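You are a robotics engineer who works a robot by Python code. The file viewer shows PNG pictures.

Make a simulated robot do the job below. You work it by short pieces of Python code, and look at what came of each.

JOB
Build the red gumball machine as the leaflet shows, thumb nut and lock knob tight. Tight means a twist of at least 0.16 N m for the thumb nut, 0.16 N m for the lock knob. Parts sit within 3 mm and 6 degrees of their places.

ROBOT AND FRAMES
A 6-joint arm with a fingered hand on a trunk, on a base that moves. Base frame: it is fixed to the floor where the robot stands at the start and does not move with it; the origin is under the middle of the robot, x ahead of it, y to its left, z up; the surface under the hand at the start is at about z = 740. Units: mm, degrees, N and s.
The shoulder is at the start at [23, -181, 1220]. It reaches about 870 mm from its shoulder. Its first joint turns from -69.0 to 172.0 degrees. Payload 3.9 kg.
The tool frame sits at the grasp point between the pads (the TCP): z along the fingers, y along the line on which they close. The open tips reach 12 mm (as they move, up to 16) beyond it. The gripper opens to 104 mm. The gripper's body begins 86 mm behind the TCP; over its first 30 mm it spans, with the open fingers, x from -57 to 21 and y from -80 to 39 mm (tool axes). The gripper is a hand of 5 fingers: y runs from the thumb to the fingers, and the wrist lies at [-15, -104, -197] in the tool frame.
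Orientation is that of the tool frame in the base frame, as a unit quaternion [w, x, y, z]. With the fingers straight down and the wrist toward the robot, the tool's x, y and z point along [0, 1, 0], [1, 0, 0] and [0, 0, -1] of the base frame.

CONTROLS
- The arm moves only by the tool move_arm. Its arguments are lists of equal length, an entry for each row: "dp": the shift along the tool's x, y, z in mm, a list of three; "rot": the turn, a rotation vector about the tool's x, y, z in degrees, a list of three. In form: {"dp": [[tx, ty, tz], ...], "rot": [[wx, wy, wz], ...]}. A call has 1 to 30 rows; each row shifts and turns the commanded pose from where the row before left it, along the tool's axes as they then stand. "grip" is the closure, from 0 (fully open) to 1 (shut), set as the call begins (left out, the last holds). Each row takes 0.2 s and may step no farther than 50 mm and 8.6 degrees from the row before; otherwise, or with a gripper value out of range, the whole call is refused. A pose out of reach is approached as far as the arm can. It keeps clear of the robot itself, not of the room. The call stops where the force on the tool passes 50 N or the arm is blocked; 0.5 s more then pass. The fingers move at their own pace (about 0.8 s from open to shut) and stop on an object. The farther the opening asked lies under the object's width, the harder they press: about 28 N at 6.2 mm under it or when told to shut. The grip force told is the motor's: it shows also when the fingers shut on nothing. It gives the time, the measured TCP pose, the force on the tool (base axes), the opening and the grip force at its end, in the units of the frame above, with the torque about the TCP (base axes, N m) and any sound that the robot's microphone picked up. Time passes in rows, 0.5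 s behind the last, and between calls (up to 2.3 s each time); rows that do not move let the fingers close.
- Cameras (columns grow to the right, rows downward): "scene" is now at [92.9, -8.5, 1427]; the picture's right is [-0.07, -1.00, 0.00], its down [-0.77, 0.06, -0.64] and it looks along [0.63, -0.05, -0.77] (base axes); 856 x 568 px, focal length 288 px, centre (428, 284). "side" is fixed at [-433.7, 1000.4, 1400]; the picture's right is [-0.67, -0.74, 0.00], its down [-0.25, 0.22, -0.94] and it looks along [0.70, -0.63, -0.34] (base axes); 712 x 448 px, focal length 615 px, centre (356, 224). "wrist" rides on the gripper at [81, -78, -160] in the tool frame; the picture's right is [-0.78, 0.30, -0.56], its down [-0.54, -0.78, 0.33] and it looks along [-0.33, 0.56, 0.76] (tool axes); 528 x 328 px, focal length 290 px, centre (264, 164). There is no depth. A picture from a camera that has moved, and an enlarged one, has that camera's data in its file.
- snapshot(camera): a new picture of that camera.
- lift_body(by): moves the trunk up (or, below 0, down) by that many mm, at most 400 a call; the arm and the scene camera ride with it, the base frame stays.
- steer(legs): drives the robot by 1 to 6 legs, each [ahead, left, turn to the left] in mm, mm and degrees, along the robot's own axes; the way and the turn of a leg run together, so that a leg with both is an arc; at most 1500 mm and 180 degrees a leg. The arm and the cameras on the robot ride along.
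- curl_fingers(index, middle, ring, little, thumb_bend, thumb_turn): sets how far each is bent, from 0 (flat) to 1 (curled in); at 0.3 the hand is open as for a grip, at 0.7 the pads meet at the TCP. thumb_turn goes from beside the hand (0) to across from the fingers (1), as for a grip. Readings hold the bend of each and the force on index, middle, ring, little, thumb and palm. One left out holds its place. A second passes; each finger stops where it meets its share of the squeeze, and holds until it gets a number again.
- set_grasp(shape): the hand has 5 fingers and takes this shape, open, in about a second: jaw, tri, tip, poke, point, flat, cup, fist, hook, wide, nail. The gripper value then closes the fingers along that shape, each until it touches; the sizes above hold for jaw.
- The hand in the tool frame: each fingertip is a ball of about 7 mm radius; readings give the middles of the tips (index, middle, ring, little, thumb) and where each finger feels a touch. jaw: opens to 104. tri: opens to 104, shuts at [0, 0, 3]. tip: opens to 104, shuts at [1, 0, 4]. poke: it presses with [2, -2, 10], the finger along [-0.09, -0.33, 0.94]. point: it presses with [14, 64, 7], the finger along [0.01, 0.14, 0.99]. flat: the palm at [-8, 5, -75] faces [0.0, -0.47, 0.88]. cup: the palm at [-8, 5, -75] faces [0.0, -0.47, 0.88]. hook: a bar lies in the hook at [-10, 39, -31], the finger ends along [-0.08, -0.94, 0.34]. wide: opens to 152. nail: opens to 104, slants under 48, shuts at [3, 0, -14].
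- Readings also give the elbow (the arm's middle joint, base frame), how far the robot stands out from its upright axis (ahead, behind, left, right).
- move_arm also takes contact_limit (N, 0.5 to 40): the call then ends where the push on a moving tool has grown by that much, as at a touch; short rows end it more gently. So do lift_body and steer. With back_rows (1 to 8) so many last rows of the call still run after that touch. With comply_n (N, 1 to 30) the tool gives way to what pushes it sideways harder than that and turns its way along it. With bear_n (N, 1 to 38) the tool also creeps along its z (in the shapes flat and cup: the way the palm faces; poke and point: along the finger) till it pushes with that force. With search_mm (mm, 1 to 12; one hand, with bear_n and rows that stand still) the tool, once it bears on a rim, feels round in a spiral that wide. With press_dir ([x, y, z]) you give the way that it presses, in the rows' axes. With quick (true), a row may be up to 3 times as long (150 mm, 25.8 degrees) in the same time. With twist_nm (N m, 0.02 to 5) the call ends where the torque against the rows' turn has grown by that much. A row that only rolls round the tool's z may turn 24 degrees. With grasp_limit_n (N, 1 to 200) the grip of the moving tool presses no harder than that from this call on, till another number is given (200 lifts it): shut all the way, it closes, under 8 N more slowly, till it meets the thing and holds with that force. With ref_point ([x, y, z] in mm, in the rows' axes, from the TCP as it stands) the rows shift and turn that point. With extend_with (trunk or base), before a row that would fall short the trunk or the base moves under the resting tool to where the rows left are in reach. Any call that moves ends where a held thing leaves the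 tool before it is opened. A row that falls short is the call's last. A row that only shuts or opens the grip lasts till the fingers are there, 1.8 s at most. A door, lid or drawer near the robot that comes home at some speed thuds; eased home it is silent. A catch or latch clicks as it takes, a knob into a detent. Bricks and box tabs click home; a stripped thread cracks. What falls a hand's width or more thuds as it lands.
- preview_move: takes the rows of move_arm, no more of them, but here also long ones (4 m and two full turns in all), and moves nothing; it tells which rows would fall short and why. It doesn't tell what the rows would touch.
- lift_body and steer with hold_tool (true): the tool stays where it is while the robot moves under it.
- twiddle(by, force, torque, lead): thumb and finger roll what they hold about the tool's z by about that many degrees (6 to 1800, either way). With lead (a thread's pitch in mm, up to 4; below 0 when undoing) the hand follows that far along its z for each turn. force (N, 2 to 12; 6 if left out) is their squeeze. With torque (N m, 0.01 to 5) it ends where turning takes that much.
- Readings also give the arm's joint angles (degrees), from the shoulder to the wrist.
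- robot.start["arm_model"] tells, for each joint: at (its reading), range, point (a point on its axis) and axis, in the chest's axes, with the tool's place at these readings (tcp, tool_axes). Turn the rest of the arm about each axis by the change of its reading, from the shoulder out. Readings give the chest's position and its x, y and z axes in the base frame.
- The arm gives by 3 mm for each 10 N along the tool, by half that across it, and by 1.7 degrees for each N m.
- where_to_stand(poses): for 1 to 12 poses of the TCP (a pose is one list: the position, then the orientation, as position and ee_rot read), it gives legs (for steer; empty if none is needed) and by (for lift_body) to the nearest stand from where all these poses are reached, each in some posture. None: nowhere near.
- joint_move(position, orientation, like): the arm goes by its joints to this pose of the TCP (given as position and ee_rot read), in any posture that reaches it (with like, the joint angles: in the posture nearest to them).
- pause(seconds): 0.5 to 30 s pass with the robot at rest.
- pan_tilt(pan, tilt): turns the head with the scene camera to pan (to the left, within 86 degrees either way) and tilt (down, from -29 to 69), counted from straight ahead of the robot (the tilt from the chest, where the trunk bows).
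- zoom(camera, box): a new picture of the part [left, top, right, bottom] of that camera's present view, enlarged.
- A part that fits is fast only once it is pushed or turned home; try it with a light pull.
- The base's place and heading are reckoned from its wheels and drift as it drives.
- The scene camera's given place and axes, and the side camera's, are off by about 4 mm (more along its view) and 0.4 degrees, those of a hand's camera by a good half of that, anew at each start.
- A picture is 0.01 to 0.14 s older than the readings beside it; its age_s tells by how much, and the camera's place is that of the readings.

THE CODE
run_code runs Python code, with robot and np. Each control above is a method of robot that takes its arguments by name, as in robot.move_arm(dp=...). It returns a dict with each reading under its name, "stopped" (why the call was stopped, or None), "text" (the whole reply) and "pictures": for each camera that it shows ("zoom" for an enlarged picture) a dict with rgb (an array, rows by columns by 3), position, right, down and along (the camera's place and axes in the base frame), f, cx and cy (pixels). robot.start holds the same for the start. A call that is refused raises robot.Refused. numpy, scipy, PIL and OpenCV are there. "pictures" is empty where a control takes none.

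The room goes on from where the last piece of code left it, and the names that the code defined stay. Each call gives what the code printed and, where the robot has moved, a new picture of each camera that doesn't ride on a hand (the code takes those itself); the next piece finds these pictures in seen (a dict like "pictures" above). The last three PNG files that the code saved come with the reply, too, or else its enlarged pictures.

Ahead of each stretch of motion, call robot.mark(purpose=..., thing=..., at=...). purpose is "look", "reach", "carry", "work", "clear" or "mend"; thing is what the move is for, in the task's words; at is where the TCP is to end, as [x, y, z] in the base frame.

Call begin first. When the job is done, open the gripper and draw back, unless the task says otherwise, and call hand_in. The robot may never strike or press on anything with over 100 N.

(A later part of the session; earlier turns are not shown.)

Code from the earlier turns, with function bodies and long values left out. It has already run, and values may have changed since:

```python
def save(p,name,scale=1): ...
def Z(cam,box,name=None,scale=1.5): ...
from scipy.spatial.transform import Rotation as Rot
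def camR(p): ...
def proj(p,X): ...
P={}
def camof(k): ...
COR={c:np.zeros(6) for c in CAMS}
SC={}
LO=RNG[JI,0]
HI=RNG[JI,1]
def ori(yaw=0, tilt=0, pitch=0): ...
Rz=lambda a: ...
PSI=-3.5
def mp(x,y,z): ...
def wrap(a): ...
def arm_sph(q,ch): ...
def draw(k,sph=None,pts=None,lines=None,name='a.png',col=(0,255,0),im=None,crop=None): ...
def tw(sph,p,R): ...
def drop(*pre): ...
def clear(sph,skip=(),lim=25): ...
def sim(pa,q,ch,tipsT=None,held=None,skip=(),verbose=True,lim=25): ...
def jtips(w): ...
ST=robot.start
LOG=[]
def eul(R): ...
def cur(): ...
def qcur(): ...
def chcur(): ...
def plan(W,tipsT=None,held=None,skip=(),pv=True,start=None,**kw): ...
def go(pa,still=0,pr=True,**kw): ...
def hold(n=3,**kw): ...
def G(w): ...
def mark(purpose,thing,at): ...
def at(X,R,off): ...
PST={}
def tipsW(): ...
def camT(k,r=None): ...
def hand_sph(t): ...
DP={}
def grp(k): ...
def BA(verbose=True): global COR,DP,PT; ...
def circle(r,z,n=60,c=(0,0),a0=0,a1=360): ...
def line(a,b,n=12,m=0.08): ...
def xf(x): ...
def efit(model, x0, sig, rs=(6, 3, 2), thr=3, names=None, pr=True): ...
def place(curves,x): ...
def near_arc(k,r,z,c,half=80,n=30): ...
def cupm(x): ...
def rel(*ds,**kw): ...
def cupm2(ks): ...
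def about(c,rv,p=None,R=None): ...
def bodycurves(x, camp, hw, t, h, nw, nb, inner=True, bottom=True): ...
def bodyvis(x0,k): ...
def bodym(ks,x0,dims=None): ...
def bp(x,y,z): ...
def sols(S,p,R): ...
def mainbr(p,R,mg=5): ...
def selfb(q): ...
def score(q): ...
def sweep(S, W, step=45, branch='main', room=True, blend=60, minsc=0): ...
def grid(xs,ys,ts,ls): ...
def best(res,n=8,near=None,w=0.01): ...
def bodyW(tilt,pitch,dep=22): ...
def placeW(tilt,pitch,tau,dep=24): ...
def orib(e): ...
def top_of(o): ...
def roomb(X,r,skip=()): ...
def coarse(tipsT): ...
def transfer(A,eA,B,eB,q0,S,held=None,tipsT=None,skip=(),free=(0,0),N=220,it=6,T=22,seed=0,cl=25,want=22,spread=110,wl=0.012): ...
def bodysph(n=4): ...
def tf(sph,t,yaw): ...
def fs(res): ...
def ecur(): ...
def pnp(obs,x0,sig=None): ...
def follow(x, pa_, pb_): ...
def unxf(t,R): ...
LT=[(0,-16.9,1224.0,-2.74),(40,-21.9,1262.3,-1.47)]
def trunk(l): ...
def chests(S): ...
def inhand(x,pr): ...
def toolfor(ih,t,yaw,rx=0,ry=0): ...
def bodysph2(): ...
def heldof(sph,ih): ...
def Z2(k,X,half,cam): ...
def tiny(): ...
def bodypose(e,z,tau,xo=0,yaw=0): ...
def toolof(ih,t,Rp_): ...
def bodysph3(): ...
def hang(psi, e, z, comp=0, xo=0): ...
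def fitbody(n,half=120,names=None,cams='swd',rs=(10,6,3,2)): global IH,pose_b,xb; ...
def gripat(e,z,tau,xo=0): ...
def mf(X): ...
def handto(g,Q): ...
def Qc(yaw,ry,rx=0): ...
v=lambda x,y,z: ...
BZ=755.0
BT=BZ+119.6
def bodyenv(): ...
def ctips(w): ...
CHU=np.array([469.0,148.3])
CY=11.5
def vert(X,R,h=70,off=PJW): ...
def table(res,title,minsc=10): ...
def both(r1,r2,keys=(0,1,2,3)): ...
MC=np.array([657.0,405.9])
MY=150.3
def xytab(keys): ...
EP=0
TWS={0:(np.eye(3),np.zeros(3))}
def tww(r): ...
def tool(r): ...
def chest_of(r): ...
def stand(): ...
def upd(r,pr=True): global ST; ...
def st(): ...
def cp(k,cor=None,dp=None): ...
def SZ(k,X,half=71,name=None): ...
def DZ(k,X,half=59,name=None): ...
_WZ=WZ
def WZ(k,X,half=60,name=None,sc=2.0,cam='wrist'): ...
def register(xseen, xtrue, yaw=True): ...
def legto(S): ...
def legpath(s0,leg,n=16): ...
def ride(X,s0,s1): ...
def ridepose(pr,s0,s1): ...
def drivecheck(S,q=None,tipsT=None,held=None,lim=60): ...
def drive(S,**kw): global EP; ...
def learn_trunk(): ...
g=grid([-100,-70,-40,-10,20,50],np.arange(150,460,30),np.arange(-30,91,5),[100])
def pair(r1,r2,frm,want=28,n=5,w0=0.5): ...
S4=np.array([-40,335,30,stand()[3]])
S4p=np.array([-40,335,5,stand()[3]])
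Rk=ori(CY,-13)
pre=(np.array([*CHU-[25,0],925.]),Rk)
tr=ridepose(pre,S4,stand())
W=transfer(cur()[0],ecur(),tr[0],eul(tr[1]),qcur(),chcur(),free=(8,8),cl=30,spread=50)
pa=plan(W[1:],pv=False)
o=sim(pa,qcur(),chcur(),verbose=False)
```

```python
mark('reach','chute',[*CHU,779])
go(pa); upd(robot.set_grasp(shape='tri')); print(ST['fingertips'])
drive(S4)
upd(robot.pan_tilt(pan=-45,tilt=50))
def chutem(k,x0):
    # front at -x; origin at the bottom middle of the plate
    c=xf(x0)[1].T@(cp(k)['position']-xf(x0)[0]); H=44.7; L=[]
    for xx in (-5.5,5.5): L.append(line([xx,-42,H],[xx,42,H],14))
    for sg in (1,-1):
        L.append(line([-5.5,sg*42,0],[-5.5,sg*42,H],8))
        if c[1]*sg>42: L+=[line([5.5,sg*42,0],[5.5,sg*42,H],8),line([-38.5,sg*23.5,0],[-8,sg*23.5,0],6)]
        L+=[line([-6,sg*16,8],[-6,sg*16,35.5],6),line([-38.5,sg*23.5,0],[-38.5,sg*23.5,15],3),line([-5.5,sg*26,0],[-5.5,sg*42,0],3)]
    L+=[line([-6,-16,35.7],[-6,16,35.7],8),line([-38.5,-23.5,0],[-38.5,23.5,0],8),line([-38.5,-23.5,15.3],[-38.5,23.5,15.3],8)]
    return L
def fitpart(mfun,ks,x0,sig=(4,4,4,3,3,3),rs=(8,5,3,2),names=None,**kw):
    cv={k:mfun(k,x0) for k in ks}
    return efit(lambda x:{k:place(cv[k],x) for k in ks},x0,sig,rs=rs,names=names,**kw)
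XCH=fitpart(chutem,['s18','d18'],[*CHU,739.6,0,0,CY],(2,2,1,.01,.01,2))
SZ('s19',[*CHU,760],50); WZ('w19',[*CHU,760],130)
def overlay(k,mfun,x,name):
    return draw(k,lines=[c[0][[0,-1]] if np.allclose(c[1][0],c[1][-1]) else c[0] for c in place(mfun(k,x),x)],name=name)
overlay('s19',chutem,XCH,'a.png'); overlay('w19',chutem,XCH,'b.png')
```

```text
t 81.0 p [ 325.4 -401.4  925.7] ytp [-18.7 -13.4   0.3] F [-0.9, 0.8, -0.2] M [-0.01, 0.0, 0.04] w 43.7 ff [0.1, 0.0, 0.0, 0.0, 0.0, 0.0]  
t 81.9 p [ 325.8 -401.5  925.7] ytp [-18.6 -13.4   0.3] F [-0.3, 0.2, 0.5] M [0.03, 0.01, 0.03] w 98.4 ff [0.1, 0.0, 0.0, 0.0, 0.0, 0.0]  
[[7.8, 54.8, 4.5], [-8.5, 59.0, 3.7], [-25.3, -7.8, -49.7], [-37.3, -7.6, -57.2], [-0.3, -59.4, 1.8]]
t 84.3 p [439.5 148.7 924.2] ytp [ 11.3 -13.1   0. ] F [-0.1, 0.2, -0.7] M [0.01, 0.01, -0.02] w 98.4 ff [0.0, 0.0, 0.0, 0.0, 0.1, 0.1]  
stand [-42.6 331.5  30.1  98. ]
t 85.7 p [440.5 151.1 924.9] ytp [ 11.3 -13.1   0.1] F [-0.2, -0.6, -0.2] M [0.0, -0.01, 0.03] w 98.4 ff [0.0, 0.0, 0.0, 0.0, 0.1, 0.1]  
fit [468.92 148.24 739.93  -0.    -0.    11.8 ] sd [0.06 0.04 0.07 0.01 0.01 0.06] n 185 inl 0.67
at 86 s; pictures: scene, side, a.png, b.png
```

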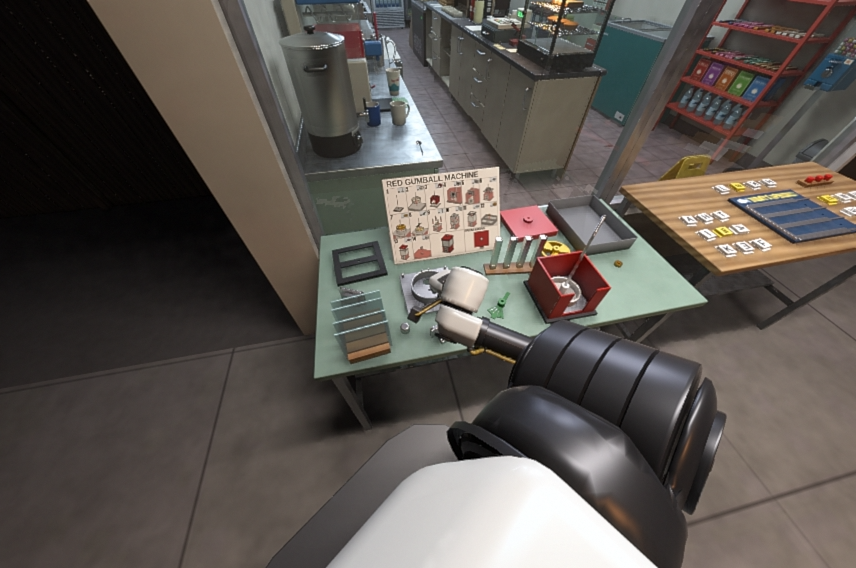

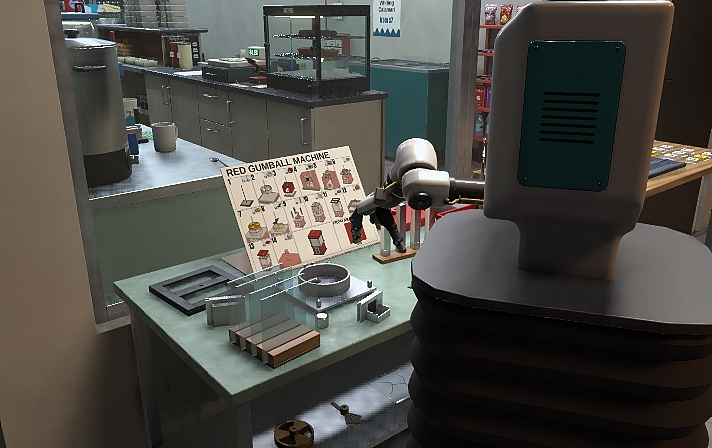

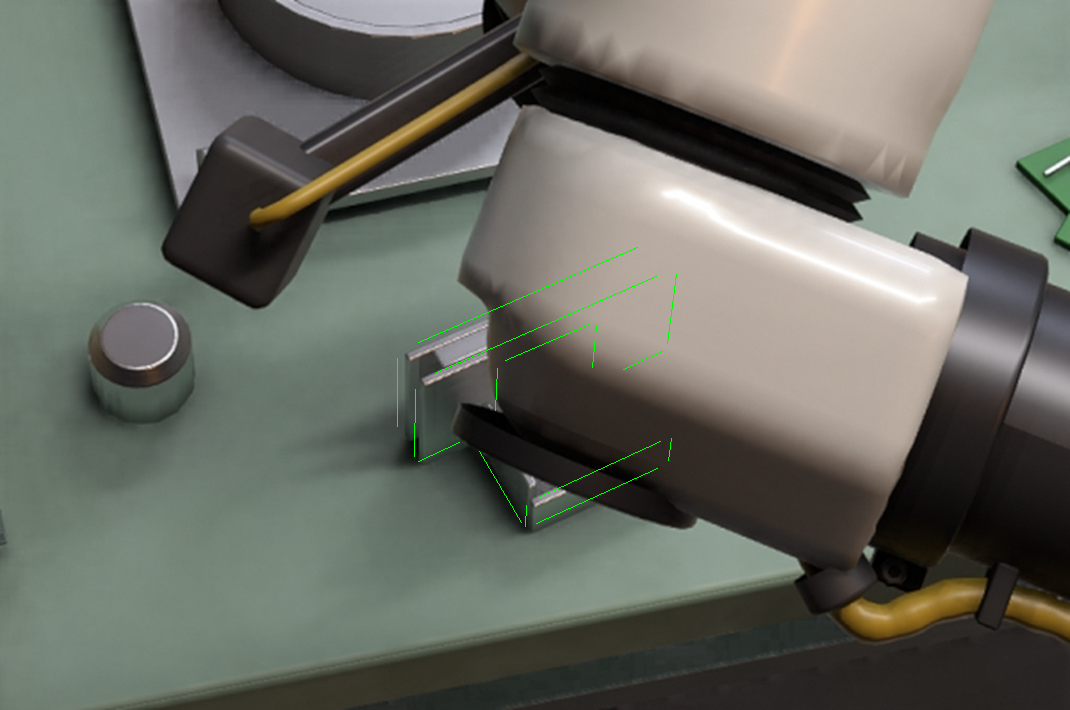

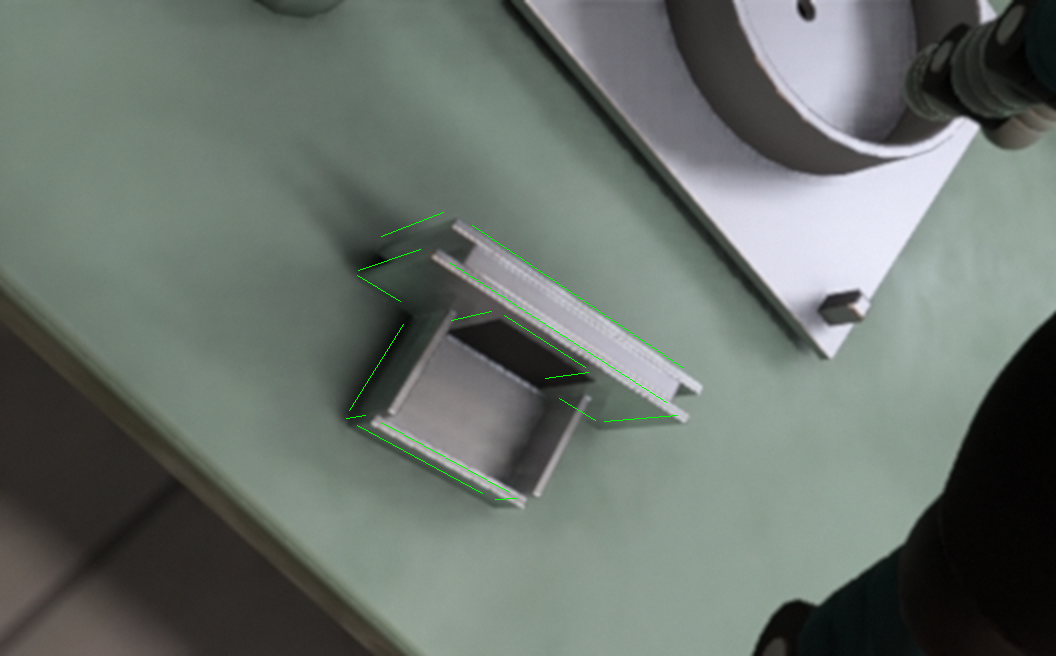

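```python
x=fitpart(chutem,['w19'],XCH+[-1,-2.5,0,0,0,0],(4,4,.01,.01,.01,2)); register(x,XCH,yaw=False)
def pp_(x,v): t,R=xf(x); return t+R@np.array(v,float)
Rk=ori(XCH[5]+(x[5]-XCH[5]),-13); PTR=np.array([-0.3,-0.8,3.5]); gk=at(pp_(XCH,[0,2,35.5]),Rk,PTR)
pa=plan([(gk+[0,0,60],Rk),(gk,Rk)],tipsT=ctips(36),pv=False,blend=40)
go(pa,grip=G(34)); print(ST['fingertips'])
WZ('w20',pp_(XCH,[0,0,25]),130); x=fitpart(chutem,['w20'],XCH,(4,4,.01,.01,.01,2),names={'w20':'a.png'})
t,R=xf(x); print('tips in chute',((tipsW()-t)@R)[[0,1,4]])
```

```text
fit [467.69 146.08 739.93  -0.    -0.    11.44] sd [0.07 0.12 0.01 0.01 0.01 0.13] n 94 inl 0.79
frame mended by [1.2 2.2] 0.00 deg
rows 7 err 0.0 dq 7 |q6| 53 self 47 marg [ 42.  45.  16. 156.  39. 132.] end [-15.  22.  97.  -8. -53.  29.] {'arm': {}, 'hand': {'table': 22.9, 'chute': 11.4, 'chutecup': 0.7}}
t 87.6 p [466.8 152.2 778.3] ytp [ 11.3 -13.1   0.1] F [0.1, 0.8, 0.4] M [-0.02, -0.02, 0.01] w 34.3 ff [0.0, 0.0, 0.1, 0.1, 0.0, 0.0]  
[[9.8, 24.0, 3.7], [-9.4, 24.5, 4.0], [-24.8, -6.7, -55.0], [-36.4, -7.4, -61.0], [-0.8, -25.7, 3.0]]
fit [468.7  147.42 739.93  -0.     0.    11.22] sd [0.06 0.12 0.01 0.01 0.01 0.15] n 78 inl 0.81
tips in chute [[ 23.08  13.74  32.58]
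 [ 23.59  -5.02  36.65]
 [-26.61   3.52  35.59]]
at 88 s; pictures: scene, side, a.png
```

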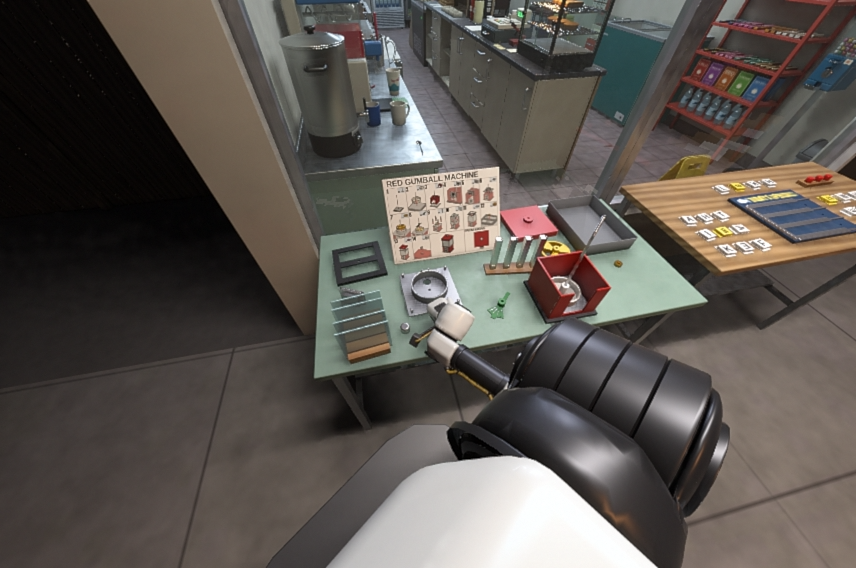

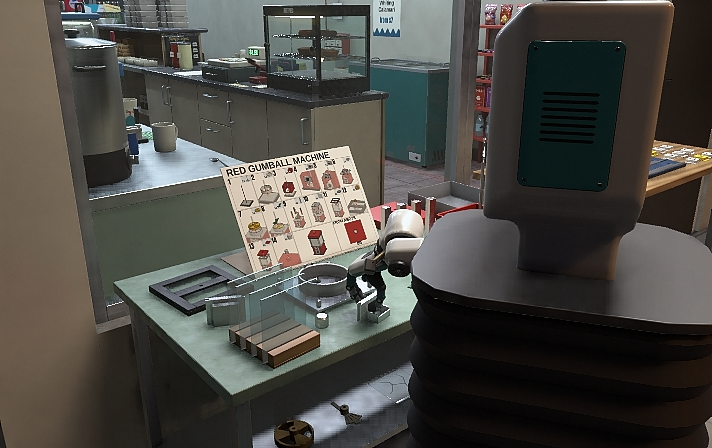

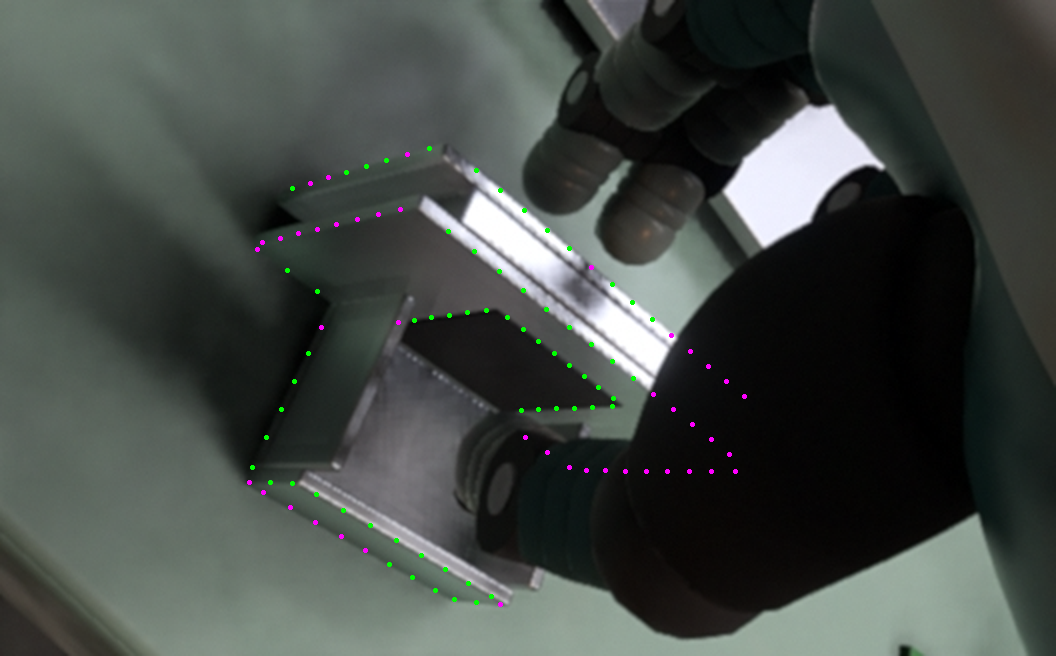

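```python
hold(1,grip=1.0,grasp_limit_n=16); print(ST['fingertips']); drop('chute')
def boxsph(x0,x1,y0,y1,z0,z1,r):
    f=lambda a,b:np.linspace(a+r,b-r,max(1,int(np.ceil((b-a-2*r)/(1.4*r)))+1)) if b-a>2*r else [(a+b)/2]
    return np.array([[x,y,z,r] for x in f(x0,x1) for y in f(y0,y1) for z in f(z0,z1)])
CHS=np.vstack([boxsph(-5.5,5.5,-42,42,0,45,7),boxsph(-39,-5,-24,24,0,20,10)])
IH=inhand(x,cur()); HB=heldof(CHS,IH); xp=x; pose_p=cur()
hov=toolfor(IH,mp(-77.5,0,BT+12),PSI)
def viapose(hov,Sp,back=60,up=15):
    d_=hov[0][:2]-Sp[:2]; d_/=np.linalg.norm(d_); return hov[0]+np.r_[-back*d_,up],hov[1]
S4p=np.r_[stand()[:2],5,stand()[3]]; via=ridepose(viapose(hov,S4p),S4p,stand()); print(via[0],eul(via[1]))
mark('carry','chute',toolfor(IH,mp(-77.5,0,767.5),PSI)[0])
pa=plan([(cur()[0]+[0,0,70],cur()[1]),via],held=HB,pv=False,v0=5,skip=('table',)); o=sim(pa,qcur(),chcur(),verbose=False)
drivecheck(S4p,o['q'],held=HB)
```

```text
t 89.6 p [466.7 152.2 778.2] ytp [ 11.3 -13.1   0.1] F [0.4, 0.8, -1.1] M [0.01, 0.01, 0.02] w 10.2 ff [7.1, 6.2, 0.0, 0.0, 13.2, 0.0]  {'mean force': [0.13, 0.01, 0.2]}
[[8.2, 11.1, 3.8], [-9.0, 10.5, 3.1], [-24.9, -6.9, -59.9], [-35.7, -8.1, -65.8], [0.3, -10.6, 1.8]]
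[570.11  15.73 939.87] [ 21.56 -13.15   0.09]
rows 11 err 62.2 dq 23 |q6| 21 self 46 marg [ 18.  45.  33. 131.  52. 102.] end [-47.  93. 100.  33. -21.  59.] {'arm': {}, 'hand': {}, 'held': {}}
leg [  0.   0. -25.] base to table 163 {'body1': 6.5, 'bodyf1': 6.5}
at 90 s; pictures: scene, side
```

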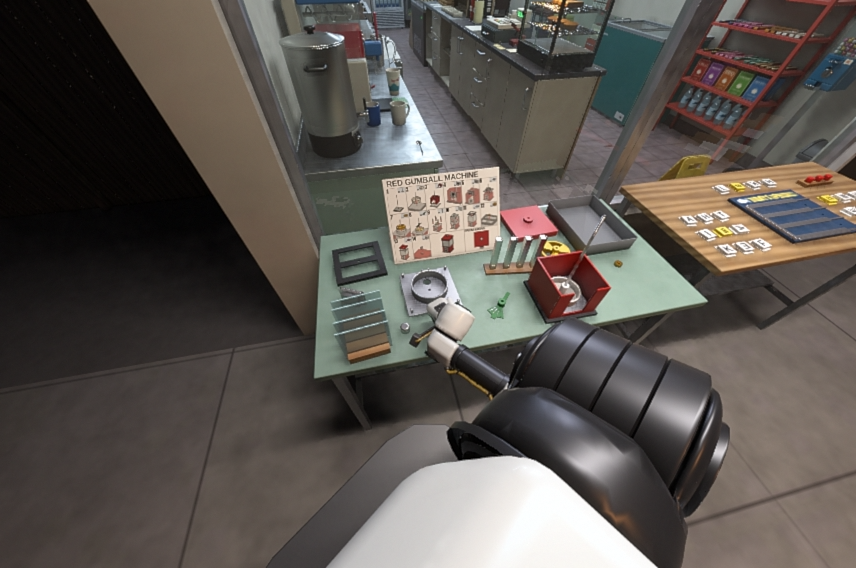

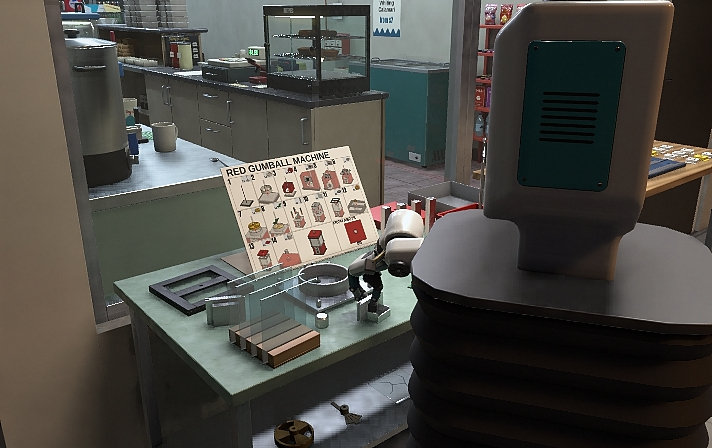

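```python
def score(q):
    m=np.minimum(q-LO,HI-q); m[:,2]=np.minimum(q[:,2]-12,HI[2]-q[:,2]); sc,X=selfb(q)
    return np.minimum(np.minimum(np.minimum(m.min(1),np.abs(q[:,4])-3),sc/1.5),1.2*(88-q[:,1])),X
seat=toolfor(IH,mp(-77.5,0,767.5),PSI); s_=stand()
r=sweep(grid([s_[0]],[s_[1]],np.arange(-15,11,2.5),[s_[3]]),[(hov[0]+v(-40,30,12),hov[1]),hov,seat]); print([(a[2],round(b)) for a,b in zip(r[0],r[1])])
S4p=np.r_[s_[:2],r[0][r[1].argmax(),2],s_[3]]
via=ridepose((hov[0]+v(-40,30,12),hov[1]),S4p,s_); print(via[0],eul(via[1]))
pa=plan([(cur()[0]+[0,0,70],cur()[1]),via],held=HB,pv=False,v0=5,skip=('table',)); o=sim(pa,qcur(),chcur(),verbose=False)
drivecheck(S4p,o['q'],held=HB)
```

```text
[(np.float64(-15.0), 26), (np.float64(-12.5), 31), (np.float64(-10.0), 35), (np.float64(-7.5), 39), (np.float64(-5.0), 40), (np.float64(-2.5), 39), (np.float64(0.0), 30), (np.float64(2.5), 12)]
[623.51 113.42 936.87] [ 31.56 -13.15   0.09]
rows 10 err 0.0 dq 7 |q6| 53 self 46 marg [ 49.  45.  34. 128.  51. 142.] end [  4.  49.  94.  36. -59.  -0.] {'arm': {}, 'hand': {}, 'held': {}}
leg [  0.   0. -35.] base to table 163 {'rod': 58.2, 'body1': 23.8, 'bodyf1': 23.8, 'bodyf-1': 49.7}
at 90 s; pictures: none, as the robot has not moved
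```

```python
go(pa); drive(S4p)
XB=np.array([492.74,-269.73,BZ,0,0,176.55]); M=XB[:2]+[0.1,-0.3]
def bodyf(k,x0):
    hw,t,h,nw,nb=80,4.9,119.4,35.1,12.5; c=xf(x0)[1].T@(cp(k)['position']-xf(x0)[0]); L=[]; hi=hw-t
    for i in (1,2,3):
        Q=Rz(90*i); L+=[line(Q@[hw,-hw,h],Q@[hw,hw,h],14),line(Q@[hi,-hi,h],Q@[hi,hi,h],14)]
    f=[(Rz(90*i).T@c)[0]>80 for i in range(4)]
    for i in range(4):
        Q=Rz(90*i)
        if f[i] or f[(i+1)%4]: L.append(line(Q@[hw,hw,0],Q@[hw,hw,h-5],8))
        if f[i]: L.append(line(Q@[hw,-hw,0],Q@[hw,hw,0],10))
    for sg in (1,-1):
        if c[0]>hw or c[1]*sg<nw: L.append(line([hw,sg*nw,nb],[hw,sg*nw,h-8],10))
        if c[0]<hi or c[1]*sg<nw: L.append(line([hi,sg*nw,nb],[hi,sg*nw,h-8],10))
    return L
def rodm(k,x0,z0=150,z1=325):
    c=xf(x0)[1].T@(cp(k)['position']-xf(x0)[0]); n=np.array([-c[1],c[0],0]); n/=np.linalg.norm(n)
    return [line(sg*4*n+[0,0,z0],sg*4*n+[0,0,z1],14) for sg in (1,-1)]
SZ('s21',mp(-60,0,870),75); WZ('w21',mp(-90,10,880),200)
xs=fitpart(bodyf,['s21'],XB,(5,5,.01,.01,.01,1),rs=(12,8,5,3,2),names={'s21':'a.png'})
xw=fitpart(bodyf,['w21'],xs,(3,3,.01,.01,.01,1),rs=(5,3,2),names={'w21':'b.png'})
```

```text
t 92.0 p [624.7 112.9 935.7] ytp [ 31.7 -12.8   0.1] F [-0.1, -0.3, -0.3] M [0.04, 0.0, -0.03] w 9.2 ff [6.7, 6.5, 0.1, 0.1, 13.1, 0.0]  
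t 94.0 p [ 376.8 -228.6  936.3] ytp [ -3.2 -12.7   0.2] F [0.1, 0.1, -0.6] M [0.01, -0.03, -0.01] w 9.2 ff [6.6, 6.4, 0.0, 0.0, 13.2, 0.0]  
stand [-44.1 336.4  -4.8  98. ]
fit [ 493.73 -266.79  755.     -0.      0.    176.42] sd [0.1  0.09 0.01 0.01 0.01 0.07] n 122 inl 0.93
fit [ 493.3  -267.77  755.     -0.      0.    176.26] sd [0.21 0.14 0.01 0.01 0.01 0.11] n 79 inl 0.80
at 94 s; pictures: scene, side, a.png, b.png
```

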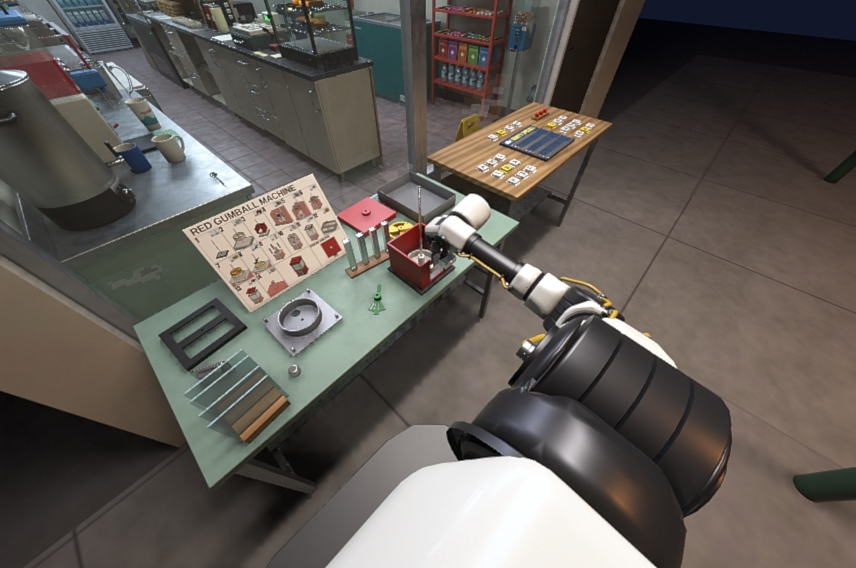

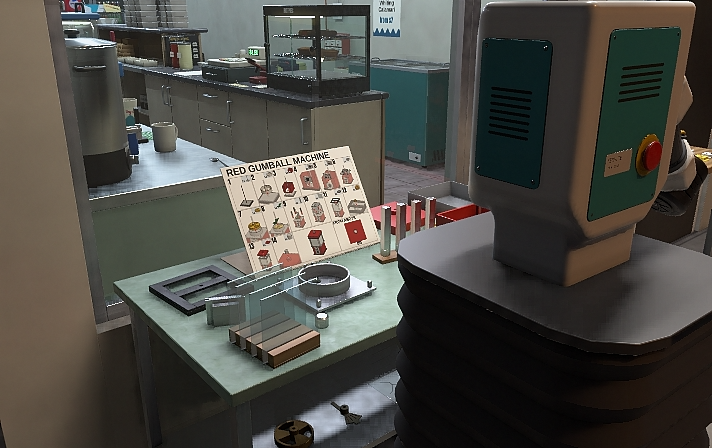

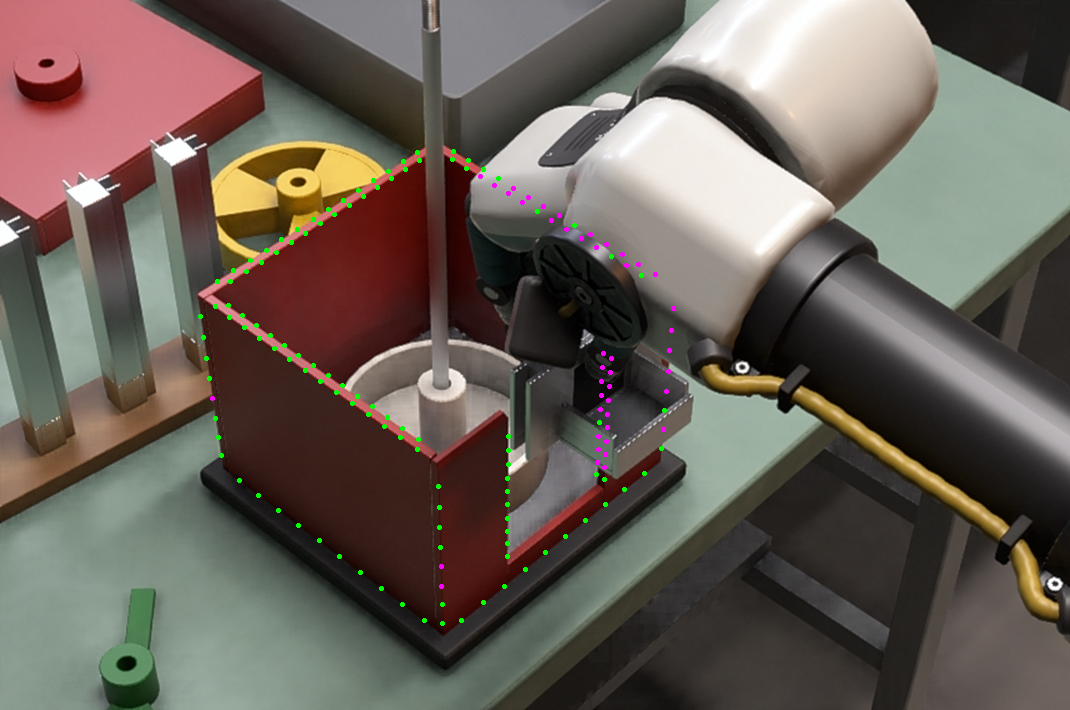

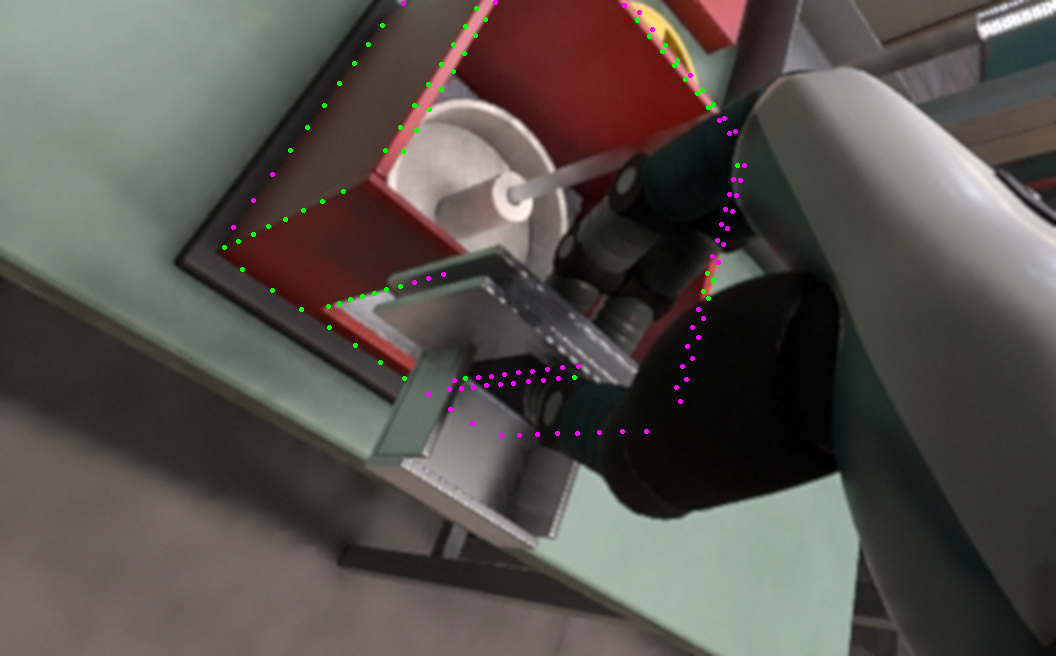

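```python
xj=fitpart(bodyf,['s21','w21'],xs,(3,3,.01,.01,.01,1),rs=(4,2)); register(xj,XB)
x0=follow(xp,pose_p,cur()); print(x0)
WZ('w22',x0[:3]+[0,0,20],110); SZ('s22',x0[:3]+[0,0,20],45)
xp=fitpart(chutem,['w22','s22'],x0,(2,2,1,3,3,3),rs=(10,6,3,2),names={'w22':'a.png','s22':'b.png'}); pose_p=cur(); IH=inhand(xp,pose_p)
t,R=xf(xp); print('tips in chute',((tipsW()-t)@R)[[0,1,4]])
```

```text
fit [ 493.69 -266.99  755.     -0.      0.    176.6 ] sd [0.09 0.08 0.01 0.01 0.01 0.05] n 203 inl 0.76
frame mended by [-0.9 -2.7] -0.05 deg
[ 376.72 -236.05  897.99    0.47   -0.12   -3.27]
fit [ 375.82 -235.95  897.95    1.54    1.45   -4.62] sd [0.11 0.21 0.31 0.29 0.21 0.16] n 125 inl 0.46
tips in chute [[ 10.23  12.54  33.79]
 [ 10.18  -3.74  35.91]
 [-12.46   5.03  35.88]]
at 94 s; pictures: a.png, b.png
```

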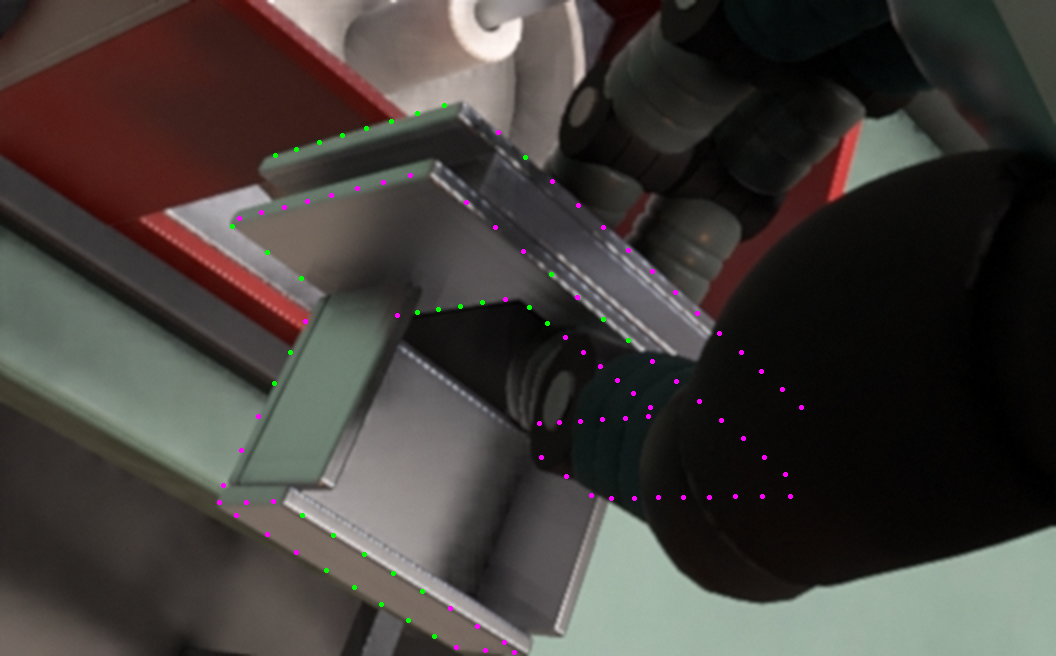

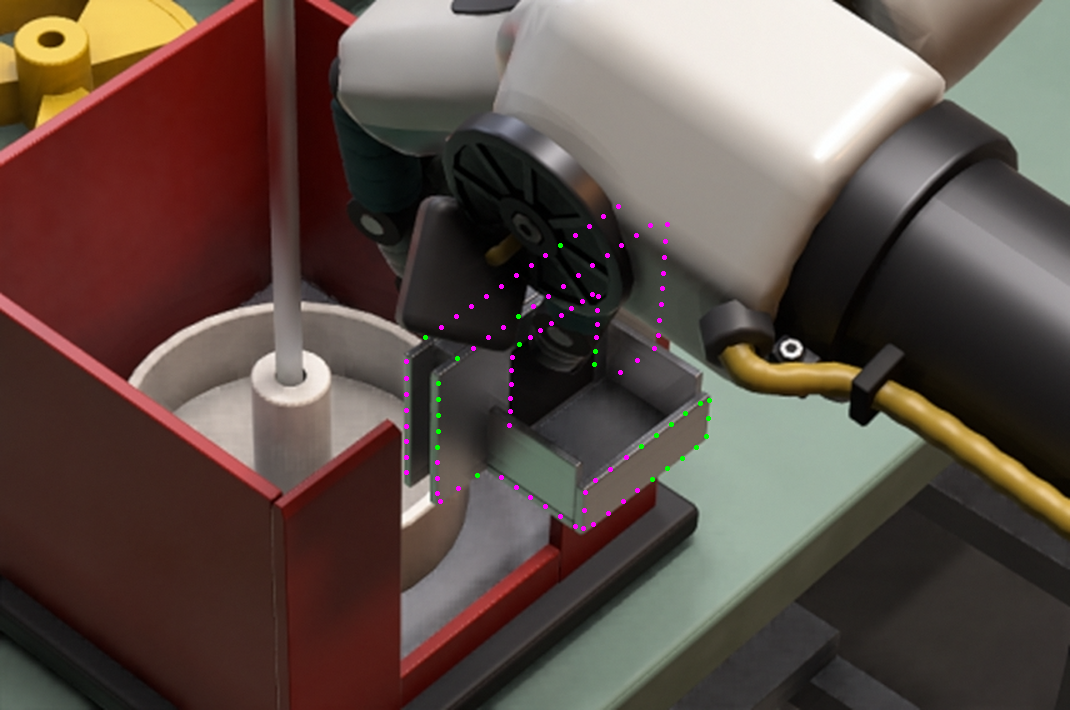

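```python
CW=[((-5.5,42,44.7),(429,174)),((-3.2,42,44.7),(437,158)),((-5.5,42,0),(232,224)),((-3.2,42,0),(238,211)),((5.5,42,44.7),(465,100)),((5.5,42,0),(265,157)),((-38.7,23.5,15.3),(282,504)),((-38.7,23.5,0),(217,501)),((-6,16,35.7),(520,299)),((-38.7,-23.5,15.3),(527,658))]
CS=[((-5.5,42,0),(437,505)),((5.5,42,0),(406,483)),((5.5,42,44.7),(404,352)),((-5.5,42,44.7),(437,376)),((-38.7,23.5,0),(582,533)),((-38.7,-23.5,15.3),(710,397)),((-38.7,-23.5,0),(707,437))]
xa=pnp([('w22',X,u) for X,u in CW],x0,[3,3,.5,3,3,3]); xb_=pnp([('s22',X,u) for X,u in CS],x0,[3,3,.3,1,1,1]); xp=pnp([('w22',X,u) for X,u in CW]+[('s22',X,u) for X,u in CS],x0,[3,3,1,3,3,3])
IH=inhand(xa,pose_p); xp=xa
hov=toolfor(IH,pp_(XB,[77.55,0,119.6+5]),XB[5]-180); print(hov[0],eul(hov[1]))
pa=plan([(hov[0]+[0,0,12],hov[1],15),hov],held=heldof(CHS,IH),pv=False,v=15,v0=5,v1=3)
go(pa)
WZ('w23',mp(-77,20,885),110); SZ('s23',mp(-77,10,885),40)
x0=follow(xp,pose_p,cur()); print(x0)
overlay('w23',chutem,x0,None); 
def ov2(k,items,name):
    im=None
    for (mfun,x),col in zip(items,[(0,255,0),(0,255,255),(255,255,0)]):
        im=draw(k,lines=[c[0][[0,-1]] if np.allclose(c[1][0],c[1][-1]) else c[0] for c in place(mfun(k,x),x)],name=None,col=col,im=im)
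    im.save(name)
ov2('w23',[(chutem,x0),(bodyf,XB)],'a.png'); ov2('s23',[(chutem,x0),(bodyf,XB)],'b.png')
```

```text
pnp [ 376.06 -236.72  898.44    0.78    0.85   -4.75] res 3.4
pnp [ 376.44 -236.35  898.      0.4     0.74   -4.52] res 2.5
pnp [ 376.13 -236.76  898.2     0.73    0.91   -4.79] res 3.3
[ 414.49 -259.13  917.38] [ -1.9  -13.39   1.08]
rows 5 err 0.0 dq 4 |q6| 57 self 132 marg [ 70.  65.  51. 127.  56. 157.] end [ 17.  42.  77.  36. -57. -15.] {'arm': {}, 'hand': {}, 'held': {'bodyf1': 4.8, 'bodyf-1': 4.8}}
t 95.3 p [ 415.1 -260.2  916.5] ytp [ -2.1 -13.5   0.9] F [0.1, 0.2, -0.8] M [0.01, -0.01, 0.01] w 9.2 ff [6.6, 6.4, 0.0, 0.0, 13.2, 0.0]  
[ 415.79 -266.2   878.73   -0.07    0.19   -3.62]
at 95 s; pictures: scene, side, a.png, b.png
```

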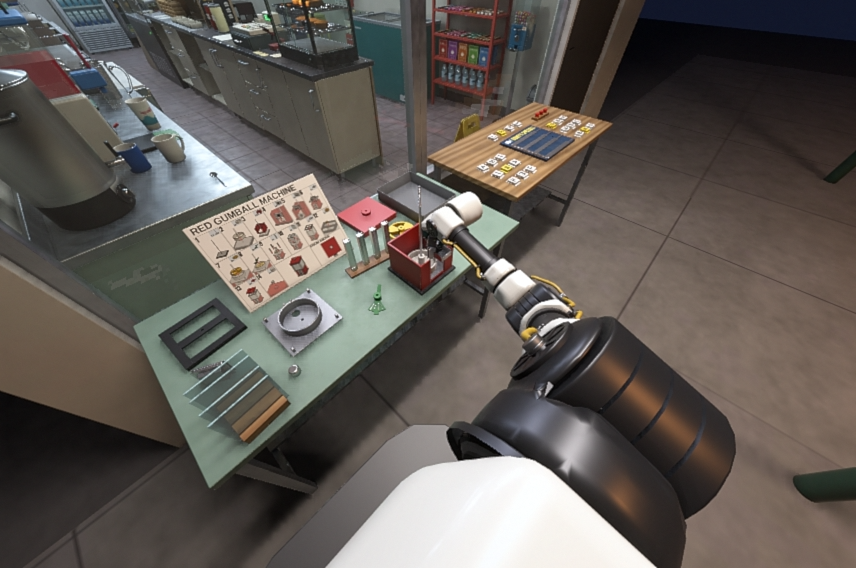

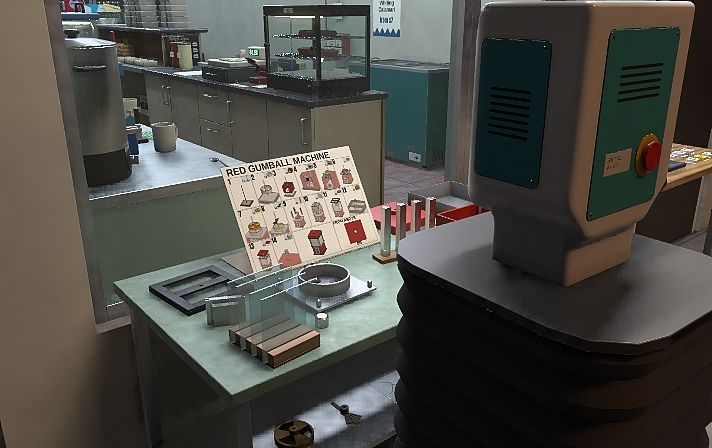

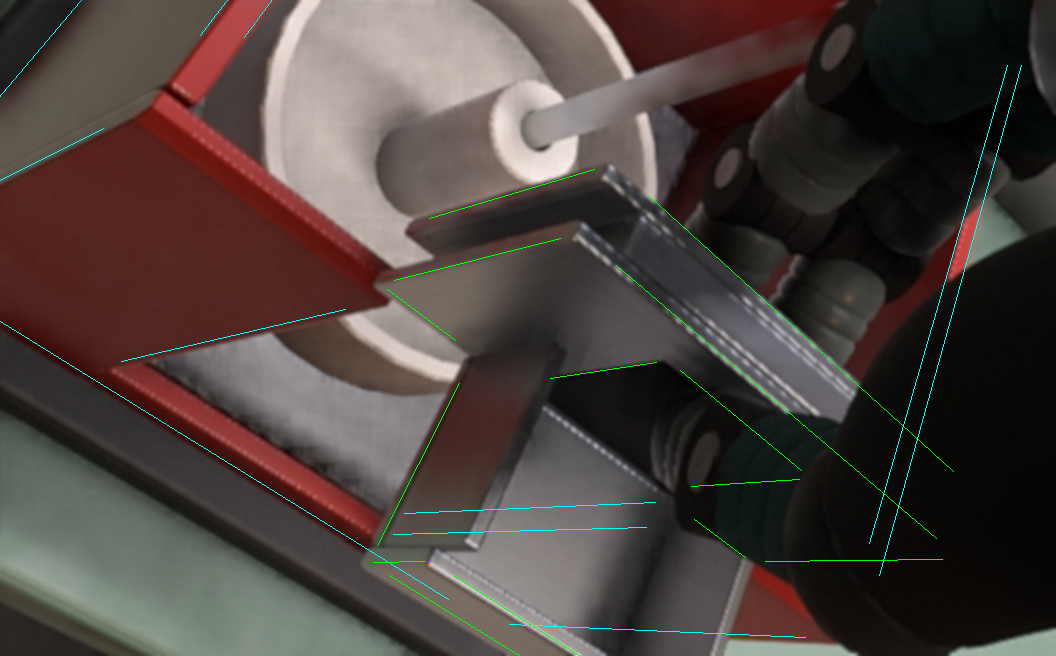

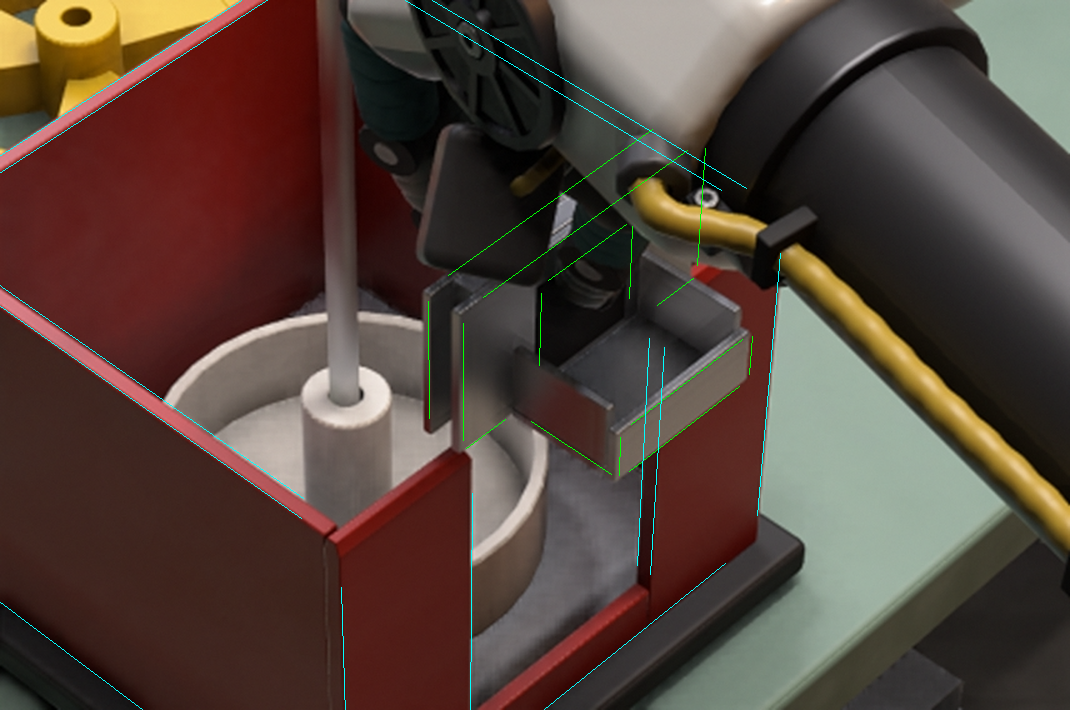

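```python
r=go(rel([0,0,-25],v=4,v0=2,v1=4,acc=1),contact_limit=4)
if not r['stopped']:
    pa=rel([0,0,-90],v=6,v0=4,v1=1.5,acc=0.8); sim(pa,qcur(),chcur(),ST['fingertips']); r=go(pa,contact_limit=4)
x0=follow(xp,pose_p,cur()); print(x0,ST['fingertips'],ST.get('touch'))
WZ('w24',x0[:3]+[0,0,25],150); SZ('s24',x0[:3]+[0,0,35],45)
ov2('w24',[(chutem,x0),(bodyf,XB)],'a.png'); ov2('s24',[(chutem,x0),(bodyf,XB)],'b.png')
```

```text
t 97.2 p [ 415.9 -260.1  890.4] ytp [ -2.1 -13.5   1. ] F [-0.8, -0.1, -0.8] M [0.01, -0.02, 0.03] w 9.1 ff [6.7, 6.2, 0.0, 0.0, 13.2, 0.0]  
rows 18 err 0.0 dq 1 |q6| 41 self 102 marg [ 84.  55.  51. 129.  61. 143.] end [ 23.  32.  53.  35. -41. -29.] {'arm': {}, 'hand': {'cuprim': 5.1, 'bodyf1': -5.0, 'bodyf-1': 5.1}}
t 101.7 p [ 414.6 -259.3  807.7] ytp [ -2.1 -13.5   0.9] F [-0.3, 0.1, 0.3] M [-0.04, 0.02, 0.0] w 8.8 ff [7.0, 6.9, 0.1, 0.0, 13.6, 0.1] STOP:stopped in row 18: the force on the tool changed by as much as was asked; the commanded pose now lies on the r 
[ 415.29 -265.29  769.93   -0.07    0.19   -3.62] [[7.6, 11.6, 3.0], [-9.0, 10.7, 3.1], [-25.7, -4.5, -65.4], [-37.2, -5.8, -70.0], [-0.4, -11.6, 2.4]] [[8.0, 5.3, 2.7], [-8.6, 6.0, 2.9], None, None, [-1.0, -5.3, 3.2]]
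at 102 s; pictures: scene, side, a.png, b.png
```

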